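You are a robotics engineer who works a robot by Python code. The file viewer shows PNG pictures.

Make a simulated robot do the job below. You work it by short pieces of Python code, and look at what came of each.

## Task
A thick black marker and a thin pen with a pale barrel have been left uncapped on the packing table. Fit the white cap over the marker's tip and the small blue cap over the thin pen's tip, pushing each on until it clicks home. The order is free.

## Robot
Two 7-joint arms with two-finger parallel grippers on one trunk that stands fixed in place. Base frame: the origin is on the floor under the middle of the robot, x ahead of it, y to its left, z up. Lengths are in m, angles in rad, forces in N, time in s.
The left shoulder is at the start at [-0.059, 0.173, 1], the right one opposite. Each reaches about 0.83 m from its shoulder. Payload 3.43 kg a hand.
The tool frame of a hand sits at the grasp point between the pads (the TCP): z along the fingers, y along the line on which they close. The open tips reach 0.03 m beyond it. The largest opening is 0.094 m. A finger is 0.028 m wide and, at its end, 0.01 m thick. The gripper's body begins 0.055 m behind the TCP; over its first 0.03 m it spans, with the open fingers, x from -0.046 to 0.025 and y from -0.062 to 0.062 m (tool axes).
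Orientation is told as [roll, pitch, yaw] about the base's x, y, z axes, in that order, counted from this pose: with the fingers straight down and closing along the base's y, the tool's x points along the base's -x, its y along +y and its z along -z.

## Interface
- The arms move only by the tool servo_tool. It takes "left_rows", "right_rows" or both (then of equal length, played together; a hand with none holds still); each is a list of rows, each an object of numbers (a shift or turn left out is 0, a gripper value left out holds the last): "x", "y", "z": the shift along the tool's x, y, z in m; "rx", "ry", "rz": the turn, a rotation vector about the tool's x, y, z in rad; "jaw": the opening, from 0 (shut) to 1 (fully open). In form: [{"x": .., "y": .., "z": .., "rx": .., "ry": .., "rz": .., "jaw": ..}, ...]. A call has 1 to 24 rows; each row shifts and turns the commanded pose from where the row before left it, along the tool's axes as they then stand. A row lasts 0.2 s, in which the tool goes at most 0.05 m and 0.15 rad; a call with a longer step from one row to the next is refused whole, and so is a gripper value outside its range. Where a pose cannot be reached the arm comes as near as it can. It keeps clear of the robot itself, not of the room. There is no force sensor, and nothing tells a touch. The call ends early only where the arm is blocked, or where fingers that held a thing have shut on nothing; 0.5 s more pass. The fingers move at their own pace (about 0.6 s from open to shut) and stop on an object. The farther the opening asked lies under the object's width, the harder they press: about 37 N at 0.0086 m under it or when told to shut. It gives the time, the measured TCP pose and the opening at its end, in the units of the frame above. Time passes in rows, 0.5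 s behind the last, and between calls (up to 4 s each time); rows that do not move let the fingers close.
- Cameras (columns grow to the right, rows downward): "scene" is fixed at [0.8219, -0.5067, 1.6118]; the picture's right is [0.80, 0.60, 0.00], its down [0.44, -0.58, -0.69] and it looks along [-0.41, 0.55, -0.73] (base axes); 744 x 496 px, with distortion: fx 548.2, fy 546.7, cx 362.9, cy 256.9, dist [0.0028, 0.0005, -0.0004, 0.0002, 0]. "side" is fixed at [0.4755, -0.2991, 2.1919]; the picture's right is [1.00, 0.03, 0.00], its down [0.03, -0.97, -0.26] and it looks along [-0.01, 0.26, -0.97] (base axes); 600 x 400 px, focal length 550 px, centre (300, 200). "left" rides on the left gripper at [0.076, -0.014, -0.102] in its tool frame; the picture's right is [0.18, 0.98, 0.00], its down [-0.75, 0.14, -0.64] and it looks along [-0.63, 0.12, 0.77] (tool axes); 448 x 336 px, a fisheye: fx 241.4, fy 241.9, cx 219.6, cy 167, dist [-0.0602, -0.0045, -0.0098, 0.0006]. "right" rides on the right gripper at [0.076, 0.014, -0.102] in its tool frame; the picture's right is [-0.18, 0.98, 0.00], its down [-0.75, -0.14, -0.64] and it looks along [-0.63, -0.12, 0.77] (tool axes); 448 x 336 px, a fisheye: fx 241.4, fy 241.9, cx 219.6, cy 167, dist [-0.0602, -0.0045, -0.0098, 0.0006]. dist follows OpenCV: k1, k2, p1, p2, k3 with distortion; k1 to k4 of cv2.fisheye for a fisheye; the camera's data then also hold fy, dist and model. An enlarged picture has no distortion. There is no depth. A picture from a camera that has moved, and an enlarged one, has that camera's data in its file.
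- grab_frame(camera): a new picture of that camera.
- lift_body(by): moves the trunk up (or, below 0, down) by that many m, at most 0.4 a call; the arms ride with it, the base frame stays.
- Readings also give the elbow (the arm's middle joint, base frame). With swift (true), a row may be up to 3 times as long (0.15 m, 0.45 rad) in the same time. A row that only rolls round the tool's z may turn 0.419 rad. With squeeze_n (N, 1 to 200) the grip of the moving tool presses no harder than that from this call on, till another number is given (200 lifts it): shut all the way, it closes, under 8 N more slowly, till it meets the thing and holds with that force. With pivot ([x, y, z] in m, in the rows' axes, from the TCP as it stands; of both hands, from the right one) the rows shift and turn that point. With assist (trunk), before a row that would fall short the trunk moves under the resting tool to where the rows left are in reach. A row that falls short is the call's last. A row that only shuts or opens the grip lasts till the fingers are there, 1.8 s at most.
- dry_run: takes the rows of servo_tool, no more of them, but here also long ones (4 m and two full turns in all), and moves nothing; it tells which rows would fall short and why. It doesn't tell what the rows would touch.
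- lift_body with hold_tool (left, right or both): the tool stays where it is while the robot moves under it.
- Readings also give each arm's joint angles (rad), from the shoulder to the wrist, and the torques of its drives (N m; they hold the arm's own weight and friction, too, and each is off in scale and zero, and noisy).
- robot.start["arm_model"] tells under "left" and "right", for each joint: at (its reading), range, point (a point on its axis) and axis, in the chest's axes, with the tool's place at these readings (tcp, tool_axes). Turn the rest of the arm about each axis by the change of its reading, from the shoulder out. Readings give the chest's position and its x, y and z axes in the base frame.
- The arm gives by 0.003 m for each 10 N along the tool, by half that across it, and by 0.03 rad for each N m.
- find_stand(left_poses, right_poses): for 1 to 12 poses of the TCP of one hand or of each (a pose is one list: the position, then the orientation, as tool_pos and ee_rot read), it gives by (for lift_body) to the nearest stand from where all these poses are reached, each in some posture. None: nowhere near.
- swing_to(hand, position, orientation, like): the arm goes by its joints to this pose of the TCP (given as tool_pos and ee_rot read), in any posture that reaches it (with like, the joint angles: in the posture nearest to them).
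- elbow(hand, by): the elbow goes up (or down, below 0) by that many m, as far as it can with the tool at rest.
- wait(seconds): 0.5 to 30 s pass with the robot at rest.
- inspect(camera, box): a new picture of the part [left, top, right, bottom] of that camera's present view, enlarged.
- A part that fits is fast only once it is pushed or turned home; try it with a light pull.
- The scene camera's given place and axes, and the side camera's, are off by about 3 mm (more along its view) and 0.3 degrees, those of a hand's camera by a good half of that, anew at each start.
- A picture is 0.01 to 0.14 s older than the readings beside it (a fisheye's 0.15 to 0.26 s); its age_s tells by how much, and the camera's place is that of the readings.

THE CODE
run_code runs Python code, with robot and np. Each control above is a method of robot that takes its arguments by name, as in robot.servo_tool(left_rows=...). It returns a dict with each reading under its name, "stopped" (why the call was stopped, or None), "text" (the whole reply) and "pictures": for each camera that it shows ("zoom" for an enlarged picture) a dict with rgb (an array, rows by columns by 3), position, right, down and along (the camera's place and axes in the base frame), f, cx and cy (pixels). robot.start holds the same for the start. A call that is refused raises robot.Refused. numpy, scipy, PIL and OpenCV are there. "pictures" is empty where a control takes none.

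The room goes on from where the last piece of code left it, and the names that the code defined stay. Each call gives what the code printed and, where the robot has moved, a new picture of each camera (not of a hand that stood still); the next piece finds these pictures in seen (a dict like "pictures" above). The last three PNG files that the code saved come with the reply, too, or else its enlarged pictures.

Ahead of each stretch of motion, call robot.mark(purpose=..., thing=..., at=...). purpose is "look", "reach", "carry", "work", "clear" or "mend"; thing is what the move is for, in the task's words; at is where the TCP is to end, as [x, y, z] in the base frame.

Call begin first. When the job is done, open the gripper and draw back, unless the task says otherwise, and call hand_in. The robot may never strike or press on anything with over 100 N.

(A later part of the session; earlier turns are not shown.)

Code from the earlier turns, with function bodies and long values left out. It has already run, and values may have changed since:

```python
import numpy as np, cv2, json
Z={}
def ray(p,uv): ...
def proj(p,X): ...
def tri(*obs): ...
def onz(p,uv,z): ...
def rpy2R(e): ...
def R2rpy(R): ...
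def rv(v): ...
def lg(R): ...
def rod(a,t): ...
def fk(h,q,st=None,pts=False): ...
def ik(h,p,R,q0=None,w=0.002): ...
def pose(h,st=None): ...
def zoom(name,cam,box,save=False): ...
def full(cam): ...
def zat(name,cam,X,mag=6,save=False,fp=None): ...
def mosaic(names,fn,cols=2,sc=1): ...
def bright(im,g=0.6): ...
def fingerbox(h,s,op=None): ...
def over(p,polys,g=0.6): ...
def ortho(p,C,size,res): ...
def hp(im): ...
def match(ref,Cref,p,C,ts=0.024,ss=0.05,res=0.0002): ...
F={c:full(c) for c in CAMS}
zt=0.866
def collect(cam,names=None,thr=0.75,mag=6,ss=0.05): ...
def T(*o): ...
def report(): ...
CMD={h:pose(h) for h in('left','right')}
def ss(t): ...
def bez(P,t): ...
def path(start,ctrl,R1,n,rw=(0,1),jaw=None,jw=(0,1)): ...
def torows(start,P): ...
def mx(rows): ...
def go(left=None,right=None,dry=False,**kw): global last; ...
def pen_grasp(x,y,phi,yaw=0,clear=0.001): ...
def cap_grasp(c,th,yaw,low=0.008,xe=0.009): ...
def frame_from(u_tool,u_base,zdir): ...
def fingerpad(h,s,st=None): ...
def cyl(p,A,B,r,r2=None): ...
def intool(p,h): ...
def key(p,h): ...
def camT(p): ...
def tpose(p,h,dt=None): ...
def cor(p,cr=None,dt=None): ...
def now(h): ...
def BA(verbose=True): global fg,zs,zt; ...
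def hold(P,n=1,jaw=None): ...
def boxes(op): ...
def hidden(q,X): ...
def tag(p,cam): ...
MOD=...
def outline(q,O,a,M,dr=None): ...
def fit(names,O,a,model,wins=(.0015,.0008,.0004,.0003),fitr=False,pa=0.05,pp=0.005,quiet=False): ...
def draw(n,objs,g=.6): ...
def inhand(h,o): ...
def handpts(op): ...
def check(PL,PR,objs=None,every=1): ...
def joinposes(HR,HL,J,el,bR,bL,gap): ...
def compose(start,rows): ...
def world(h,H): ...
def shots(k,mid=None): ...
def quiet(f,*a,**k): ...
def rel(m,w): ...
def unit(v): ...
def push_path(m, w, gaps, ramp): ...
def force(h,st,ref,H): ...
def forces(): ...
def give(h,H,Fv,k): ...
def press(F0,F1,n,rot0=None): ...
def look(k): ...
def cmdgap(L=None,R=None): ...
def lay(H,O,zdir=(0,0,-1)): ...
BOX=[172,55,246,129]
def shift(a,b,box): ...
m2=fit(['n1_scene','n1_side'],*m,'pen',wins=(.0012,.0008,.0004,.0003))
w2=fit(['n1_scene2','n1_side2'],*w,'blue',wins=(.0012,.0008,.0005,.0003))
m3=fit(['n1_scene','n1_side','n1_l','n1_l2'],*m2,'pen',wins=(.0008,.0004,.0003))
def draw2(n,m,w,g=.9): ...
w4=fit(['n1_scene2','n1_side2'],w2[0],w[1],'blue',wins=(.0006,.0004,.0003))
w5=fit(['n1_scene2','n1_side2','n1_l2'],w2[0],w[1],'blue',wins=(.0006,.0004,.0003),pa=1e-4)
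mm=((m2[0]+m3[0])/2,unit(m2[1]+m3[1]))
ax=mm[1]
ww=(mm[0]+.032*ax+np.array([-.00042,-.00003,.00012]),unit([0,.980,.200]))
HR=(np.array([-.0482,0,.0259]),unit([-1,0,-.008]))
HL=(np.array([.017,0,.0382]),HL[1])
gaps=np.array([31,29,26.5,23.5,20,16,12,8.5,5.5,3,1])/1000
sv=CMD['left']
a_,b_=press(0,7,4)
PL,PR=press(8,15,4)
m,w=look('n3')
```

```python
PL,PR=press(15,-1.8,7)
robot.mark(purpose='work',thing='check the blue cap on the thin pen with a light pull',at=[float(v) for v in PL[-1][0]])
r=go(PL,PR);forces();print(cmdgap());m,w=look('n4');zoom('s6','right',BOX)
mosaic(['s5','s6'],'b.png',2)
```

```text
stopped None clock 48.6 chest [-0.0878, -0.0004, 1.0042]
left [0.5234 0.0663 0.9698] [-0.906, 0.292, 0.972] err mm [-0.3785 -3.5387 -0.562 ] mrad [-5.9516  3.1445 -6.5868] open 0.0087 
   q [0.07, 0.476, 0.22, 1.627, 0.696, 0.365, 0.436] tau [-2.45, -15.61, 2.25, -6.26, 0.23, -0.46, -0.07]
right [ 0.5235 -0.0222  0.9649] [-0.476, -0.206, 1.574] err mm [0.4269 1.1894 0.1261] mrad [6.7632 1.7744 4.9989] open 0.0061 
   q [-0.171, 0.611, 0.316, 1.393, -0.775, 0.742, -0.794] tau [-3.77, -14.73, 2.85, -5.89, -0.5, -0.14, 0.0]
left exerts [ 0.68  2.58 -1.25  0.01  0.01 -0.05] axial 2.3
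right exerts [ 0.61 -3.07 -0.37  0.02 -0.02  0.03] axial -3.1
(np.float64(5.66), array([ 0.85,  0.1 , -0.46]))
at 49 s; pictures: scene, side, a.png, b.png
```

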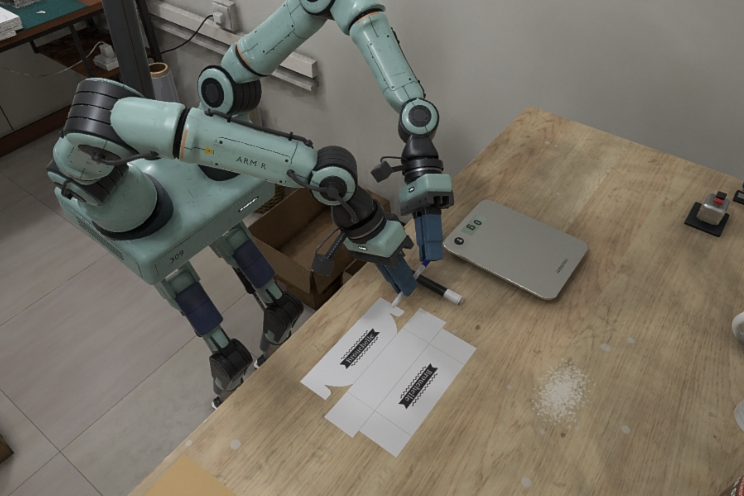

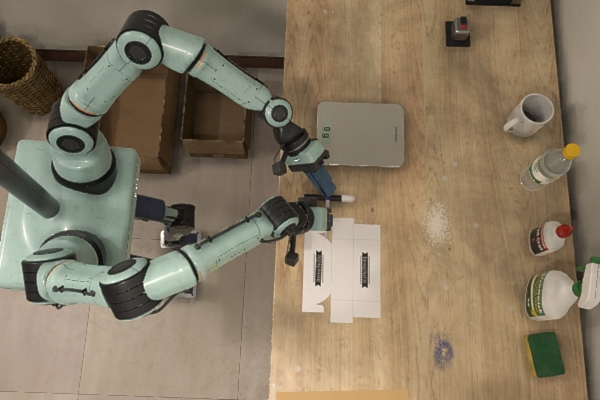

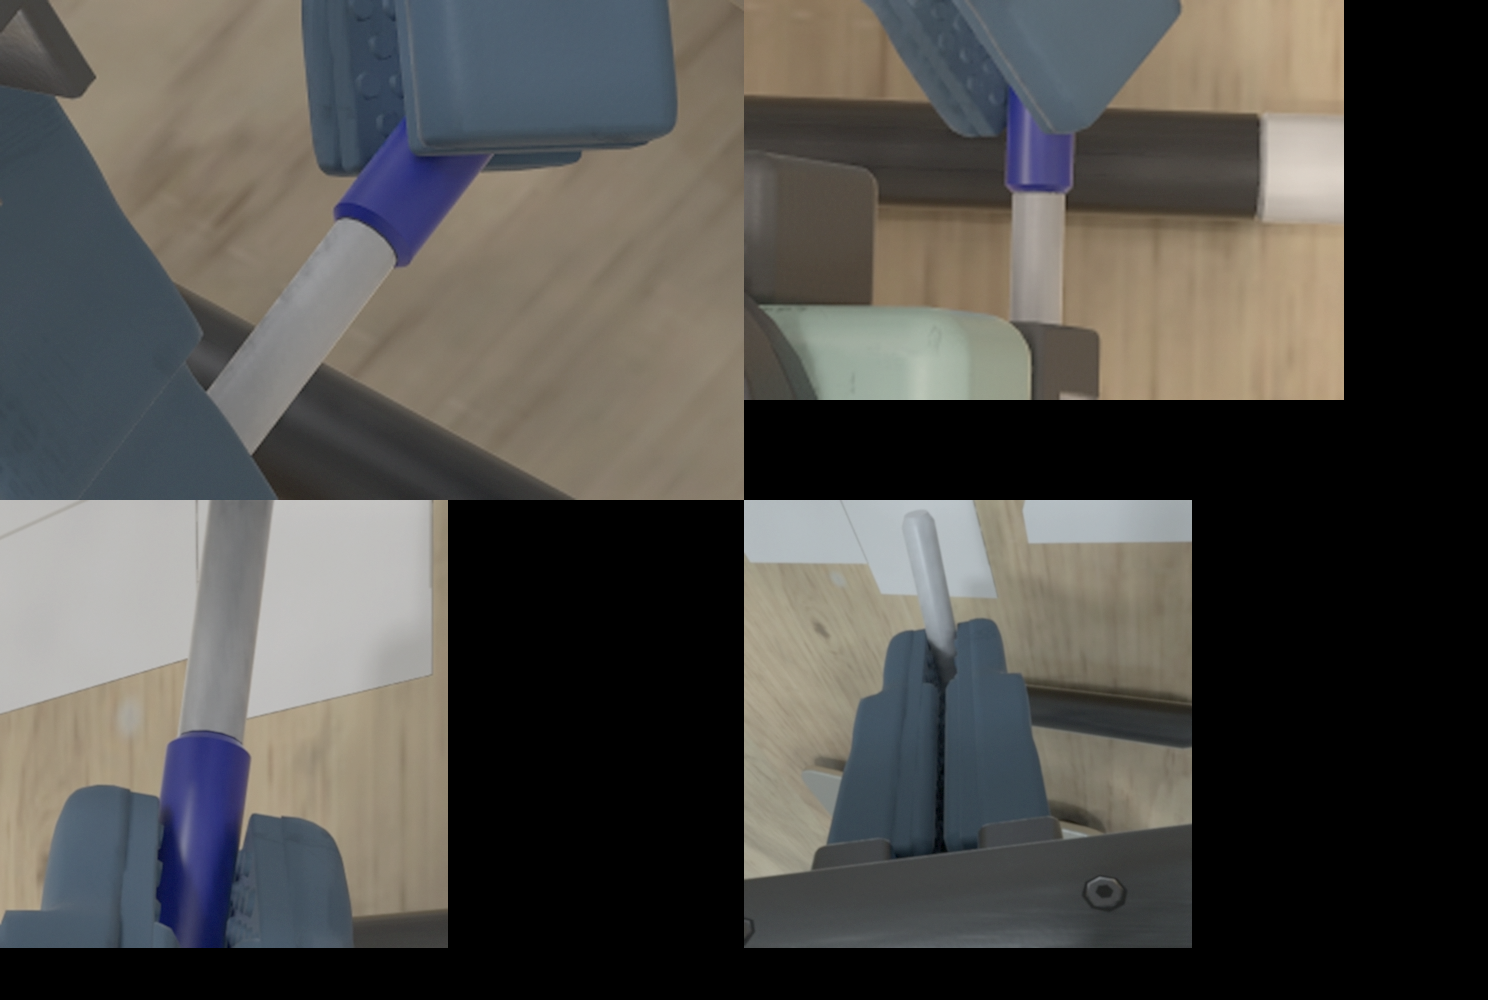

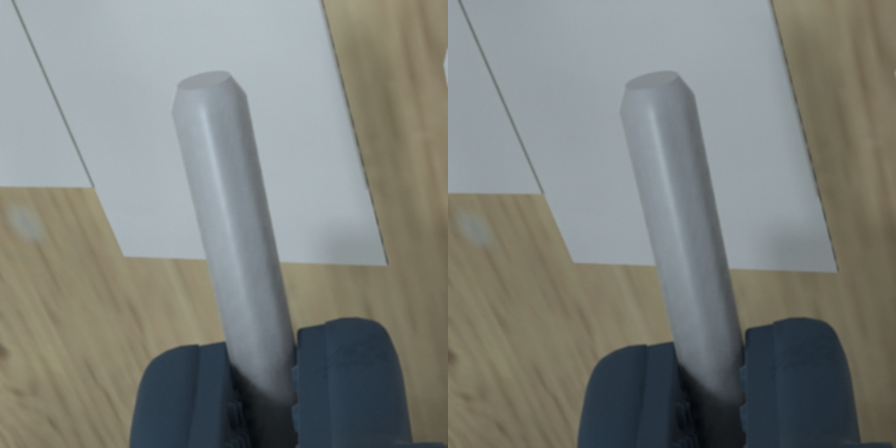

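```python
Rl=frame_from(HR[1],[1,0,.013],[0,0,-1]);layR=(np.array([.558,-.277,zt+.0048+.0005])-Rl@HR[0],Rl);print(layR[0],R2rpy(Rl))
cl=CMD['left'];back=cl[0]+.035*ax-.025*cl[1][:,2]
P1=[(cl[0],cl[1],.4)]+path(cl,[back],cl[1],4)
restL=np.array([.45,.21,1.07])
PL=path((back,cl[1]),[restL],rpy2R([-.45,-.1,.5]),11,jaw=(.4,1),jw=(0,.55));PL+=hold(PL,9)
PR=path(CMD['right'],[CMD['right'][0]+[-.01,-.10,.005],layR[0]+[-.02,0,.07],layR[0]+[-.003,0,.03],layR[0]],layR[1],20,rw=(0,.86))
check(P1+PL,[CMD['right']+(None,)]*5+PR,{'right':HR+(-.092,.035)},every=3)
d=go([P1[-1]]+PL,[CMD['right']+(None,)]+PR,dry=True)
if 'every row is in reach' in d['text'] and mx(torows(CMD['right'],PR))[1]<.15:
    robot.mark(purpose='clear',thing='small blue cap',at=[float(v) for v in back])
    r=go(P1)
    if not r['stopped'] and r['left_opening']>.03 and r['right_opening']>.005:
        robot.mark(purpose='carry',thing='capped thin pen back to the table (left hand draws clear)',at=[float(v) for v in layR[0]])
        r=go(PL,PR)
    m=world('right',HR)
    zat('u1_scene','scene',m[0]-.015*m[1],mag=8,fp=cor(F['scene']));zoom('s7','right',BOX)
    mosaic([bright(Z['u1_scene']['rgb']),'s7'],'a.png')
```

```text
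[ 0.5097 -0.277   0.9112] [ 0.    -0.005  0.   ]
0 gap 0.019  l zmin 0.924 q [0.07 0.47 0.22 1.63 0.7  0.36 0.43] r zmin 0.928 q [-0.17  0.61  0.31  1.4  -0.78  0.74 -0.78]
3 gap 0.028  l zmin 0.954 q [0.15 0.39 0.21 1.65 0.71 0.46 0.4 ] r zmin 0.928 q [-0.17  0.61  0.31  1.4  -0.78  0.74 -0.78]
6 gap 0.061  l zmin 0.946 q [0.13 0.35 0.17 1.63 0.62 0.54 0.44] r zmin 0.928 q [-0.17  0.59  0.3   1.4  -0.77  0.76 -0.75]
9 gap 0.145  l zmin 0.965 q [0.07 0.29 0.08 1.53 0.34 0.77 0.5 ] r zmin 0.931 q [-0.13  0.54  0.25  1.41 -0.7   0.83 -0.61]
12 gap 0.243  l zmin 0.998 q [0.02 0.25 0.04 1.41 0.11 1.02 0.45] r zmin 0.932 q [-0.05  0.5   0.18  1.35 -0.59  0.97 -0.46]
15 gap 0.322  l zmin 1.015 q [0.01 0.23 0.04 1.36 0.01 1.12 0.4 ] r zmin 0.924 q [ 0.02  0.55  0.11  1.19 -0.49  1.14 -0.28]
18 gap 0.396  l zmin 1.033 q [0.01 0.23 0.04 1.36 0.01 1.12 0.4 ] r zmin 0.906 q [ 0.06  0.66  0.06  1.   -0.41  1.28 -0.1 ]
21 gap 0.402  l zmin 1.033 q [0.01 0.23 0.04 1.36 0.01 1.12 0.4 ] r zmin 0.888 q [ 0.07  0.74  0.04  0.91 -0.38  1.34 -0.01]
24 gap 0.402  l zmin 1.033 q [0.01 0.23 0.04 1.36 0.01 1.12 0.4 ] r zmin 0.880 q [ 0.07  0.75  0.04  0.91 -0.38  1.32 -0.01]
{'left_rows': array([0.055, 0.107]), 'right_rows': array([0.028, 0.138])}
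every row is in reach
stopped None clock 50.3 chest [-0.0878, -0.0004, 1.0042]
left [0.5106 0.1152 0.9915] [-0.906, 0.281, 0.982] err mm [ 0.731  -3.4212 -1.0977] mrad [ 3.17   -3.0099  3.4091] open 0.0376 
   q [0.166, 0.377, 0.22, 1.656, 0.709, 0.466, 0.396] tau [-4.27, -15.51, 3.69, -5.38, 0.52, -0.01, 0.03]
right [ 0.5237 -0.023   0.9643] [-0.474, -0.201, 1.573] err mm [ 0.6269  0.3894 -0.4739] mrad [1.7634 3.7301 4.3921] open 0.0061 
   q [-0.166, 0.609, 0.316, 1.395, -0.775, 0.742, -0.796] tau [-6.02, -14.33, 4.3, -5.77, -0.15, -0.56, 0.02]
stopped None clock 54.6 chest [-0.0878, -0.0004, 1.0042]
left [0.4503 0.2089 1.0697] [-0.455, -0.098, 0.5] err mm [ 0.3 -1.1 -0.3] mrad [-5.3253 -0.6302 -0.4942] open 0.0936 
   q [0.0, 0.237, 0.028, 1.358, 0.019, 1.117, 0.396] tau [-3.51, -13.35, 2.56, -6.06, 0.45, -0.25, 0.0]
right [ 0.5094 -0.2772  0.9104] [-0.003, -0.008, 0.001] err mm [-0.2711 -0.2    -0.7987] mrad [-2.9984 -3.0021  0.9805] open 0.0061 
   q [0.063, 0.747, 0.019, 0.916, -0.365, 1.312, -0.012] tau [-6.14, -15.51, 1.96, -5.95, 0.03, 0.16, 0.05]
at 55 s; pictures: scene, right, left, side, a.png
```

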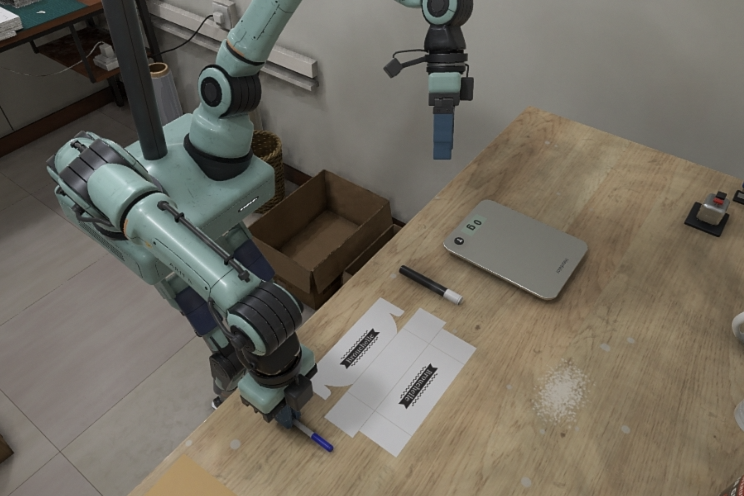

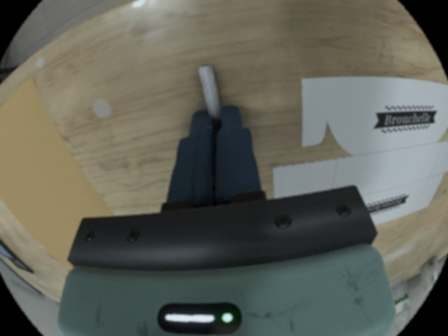

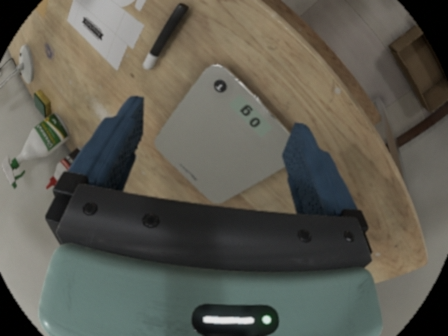

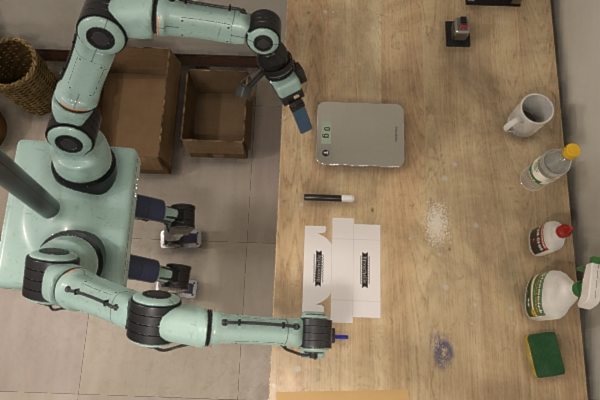

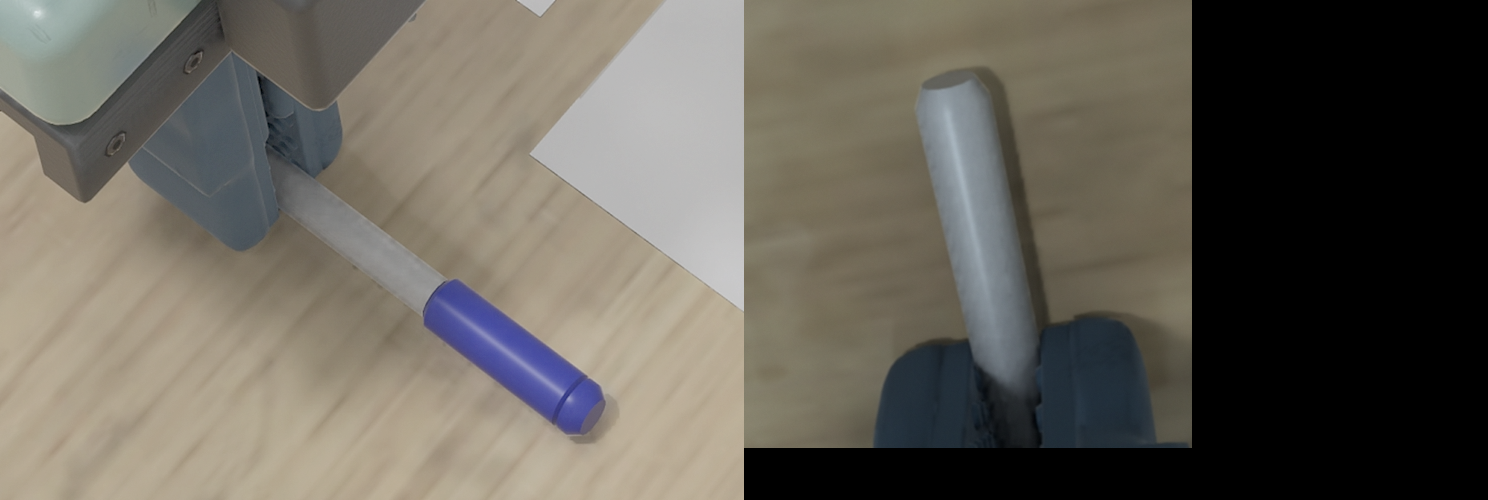

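```python
c_=CMD['right'];restR=np.array([.40,-.265,1.06])
PR=[c_+(.11,),c_+(.25,)]+path(c_,[c_[0]+[-.015,0,.08],restR],c_[1],9,jaw=(.25,1),jw=(0,.78))
d=go(None,PR,dry=True)
if 'every row is in reach' in d['text']:
    robot.mark(purpose='clear',thing='capped thin pen',at=[float(v) for v in restR])
    r=go(None,PR)
for n,X in dict(m=[.54,.05,.888],p=[.53,-.277,.884]).items():
    zat('e'+n+'_scene','scene',X,mag=7,fp=cor(F['scene']));zat('e'+n+'_side','side',X,mag=9,fp=cor(F['side']))
mosaic(['em_scene','em_side','ep_scene','ep_side'],'a.png')
```

```text
{'right_rows': array([0.031, 0.   ])}
every row is in reach
stopped None clock 57.8 chest [-0.0879, -0.0005, 1.0039]
left [0.4503 0.2088 1.0696] [-0.455, -0.098, 0.5] err mm [ 0.3 -1.2 -0.4] mrad [-5.3253 -0.6302 -0.4942] open 0.0936 
   q [0.0, 0.237, 0.028, 1.358, 0.019, 1.119, 0.396] tau [-3.69, -13.87, 2.61, -5.98, 0.43, -0.3, 0.04]
right [ 0.3996 -0.2642  1.0608] [-0.002, -0.01, -0.001] err mm [-0.4  0.8  0.8] mrad [-2.0024 -4.9996 -1.015 ] open 0.0933 
   q [0.0, 0.258, 0.087, 1.307, -0.384, 1.45, 0.079] tau [-3.99, -11.12, 2.75, -6.03, 0.08, 0.13, -0.03]
at 58 s; pictures: scene, right, side, a.png
```

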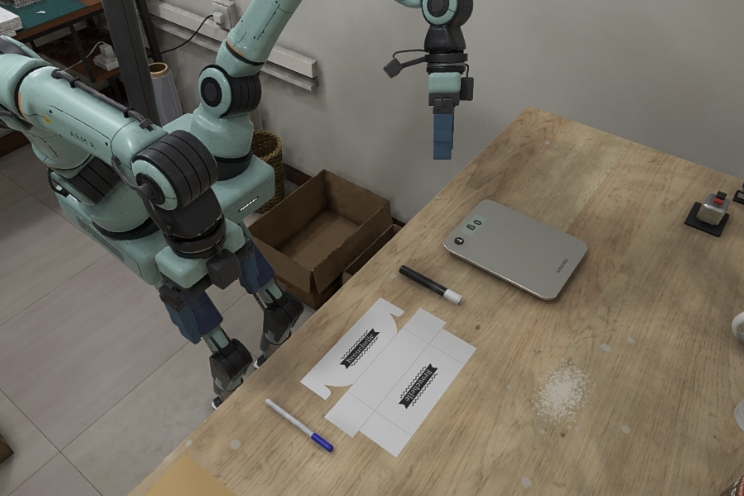

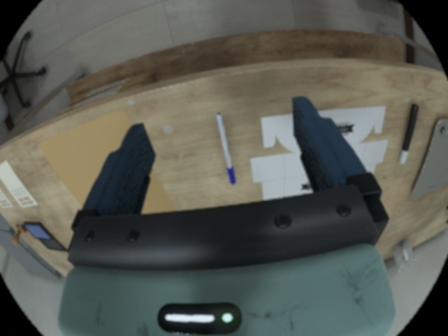

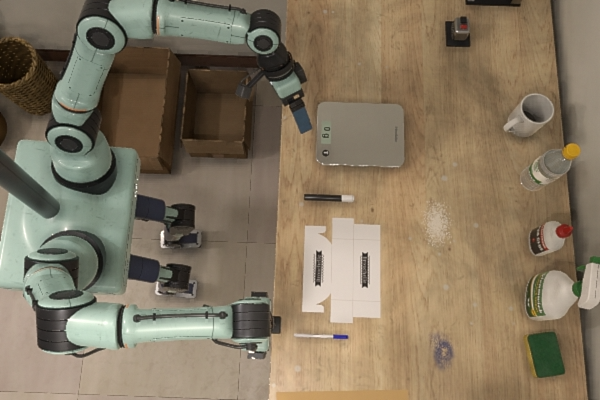

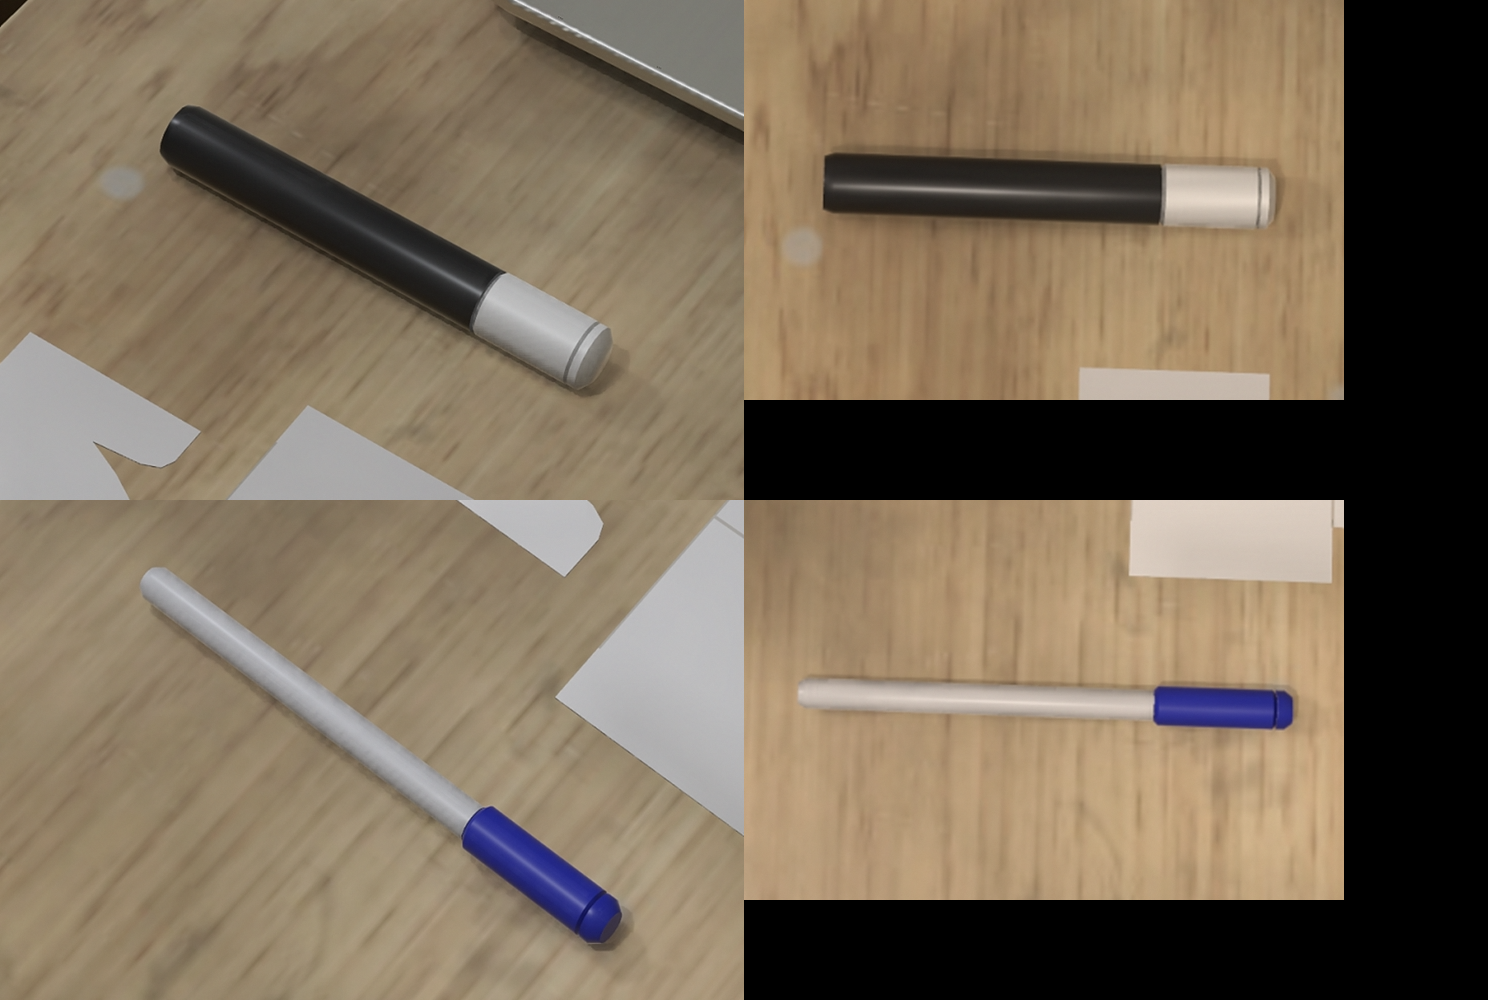

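Request:
hand_in()

```text
Handed in.
```

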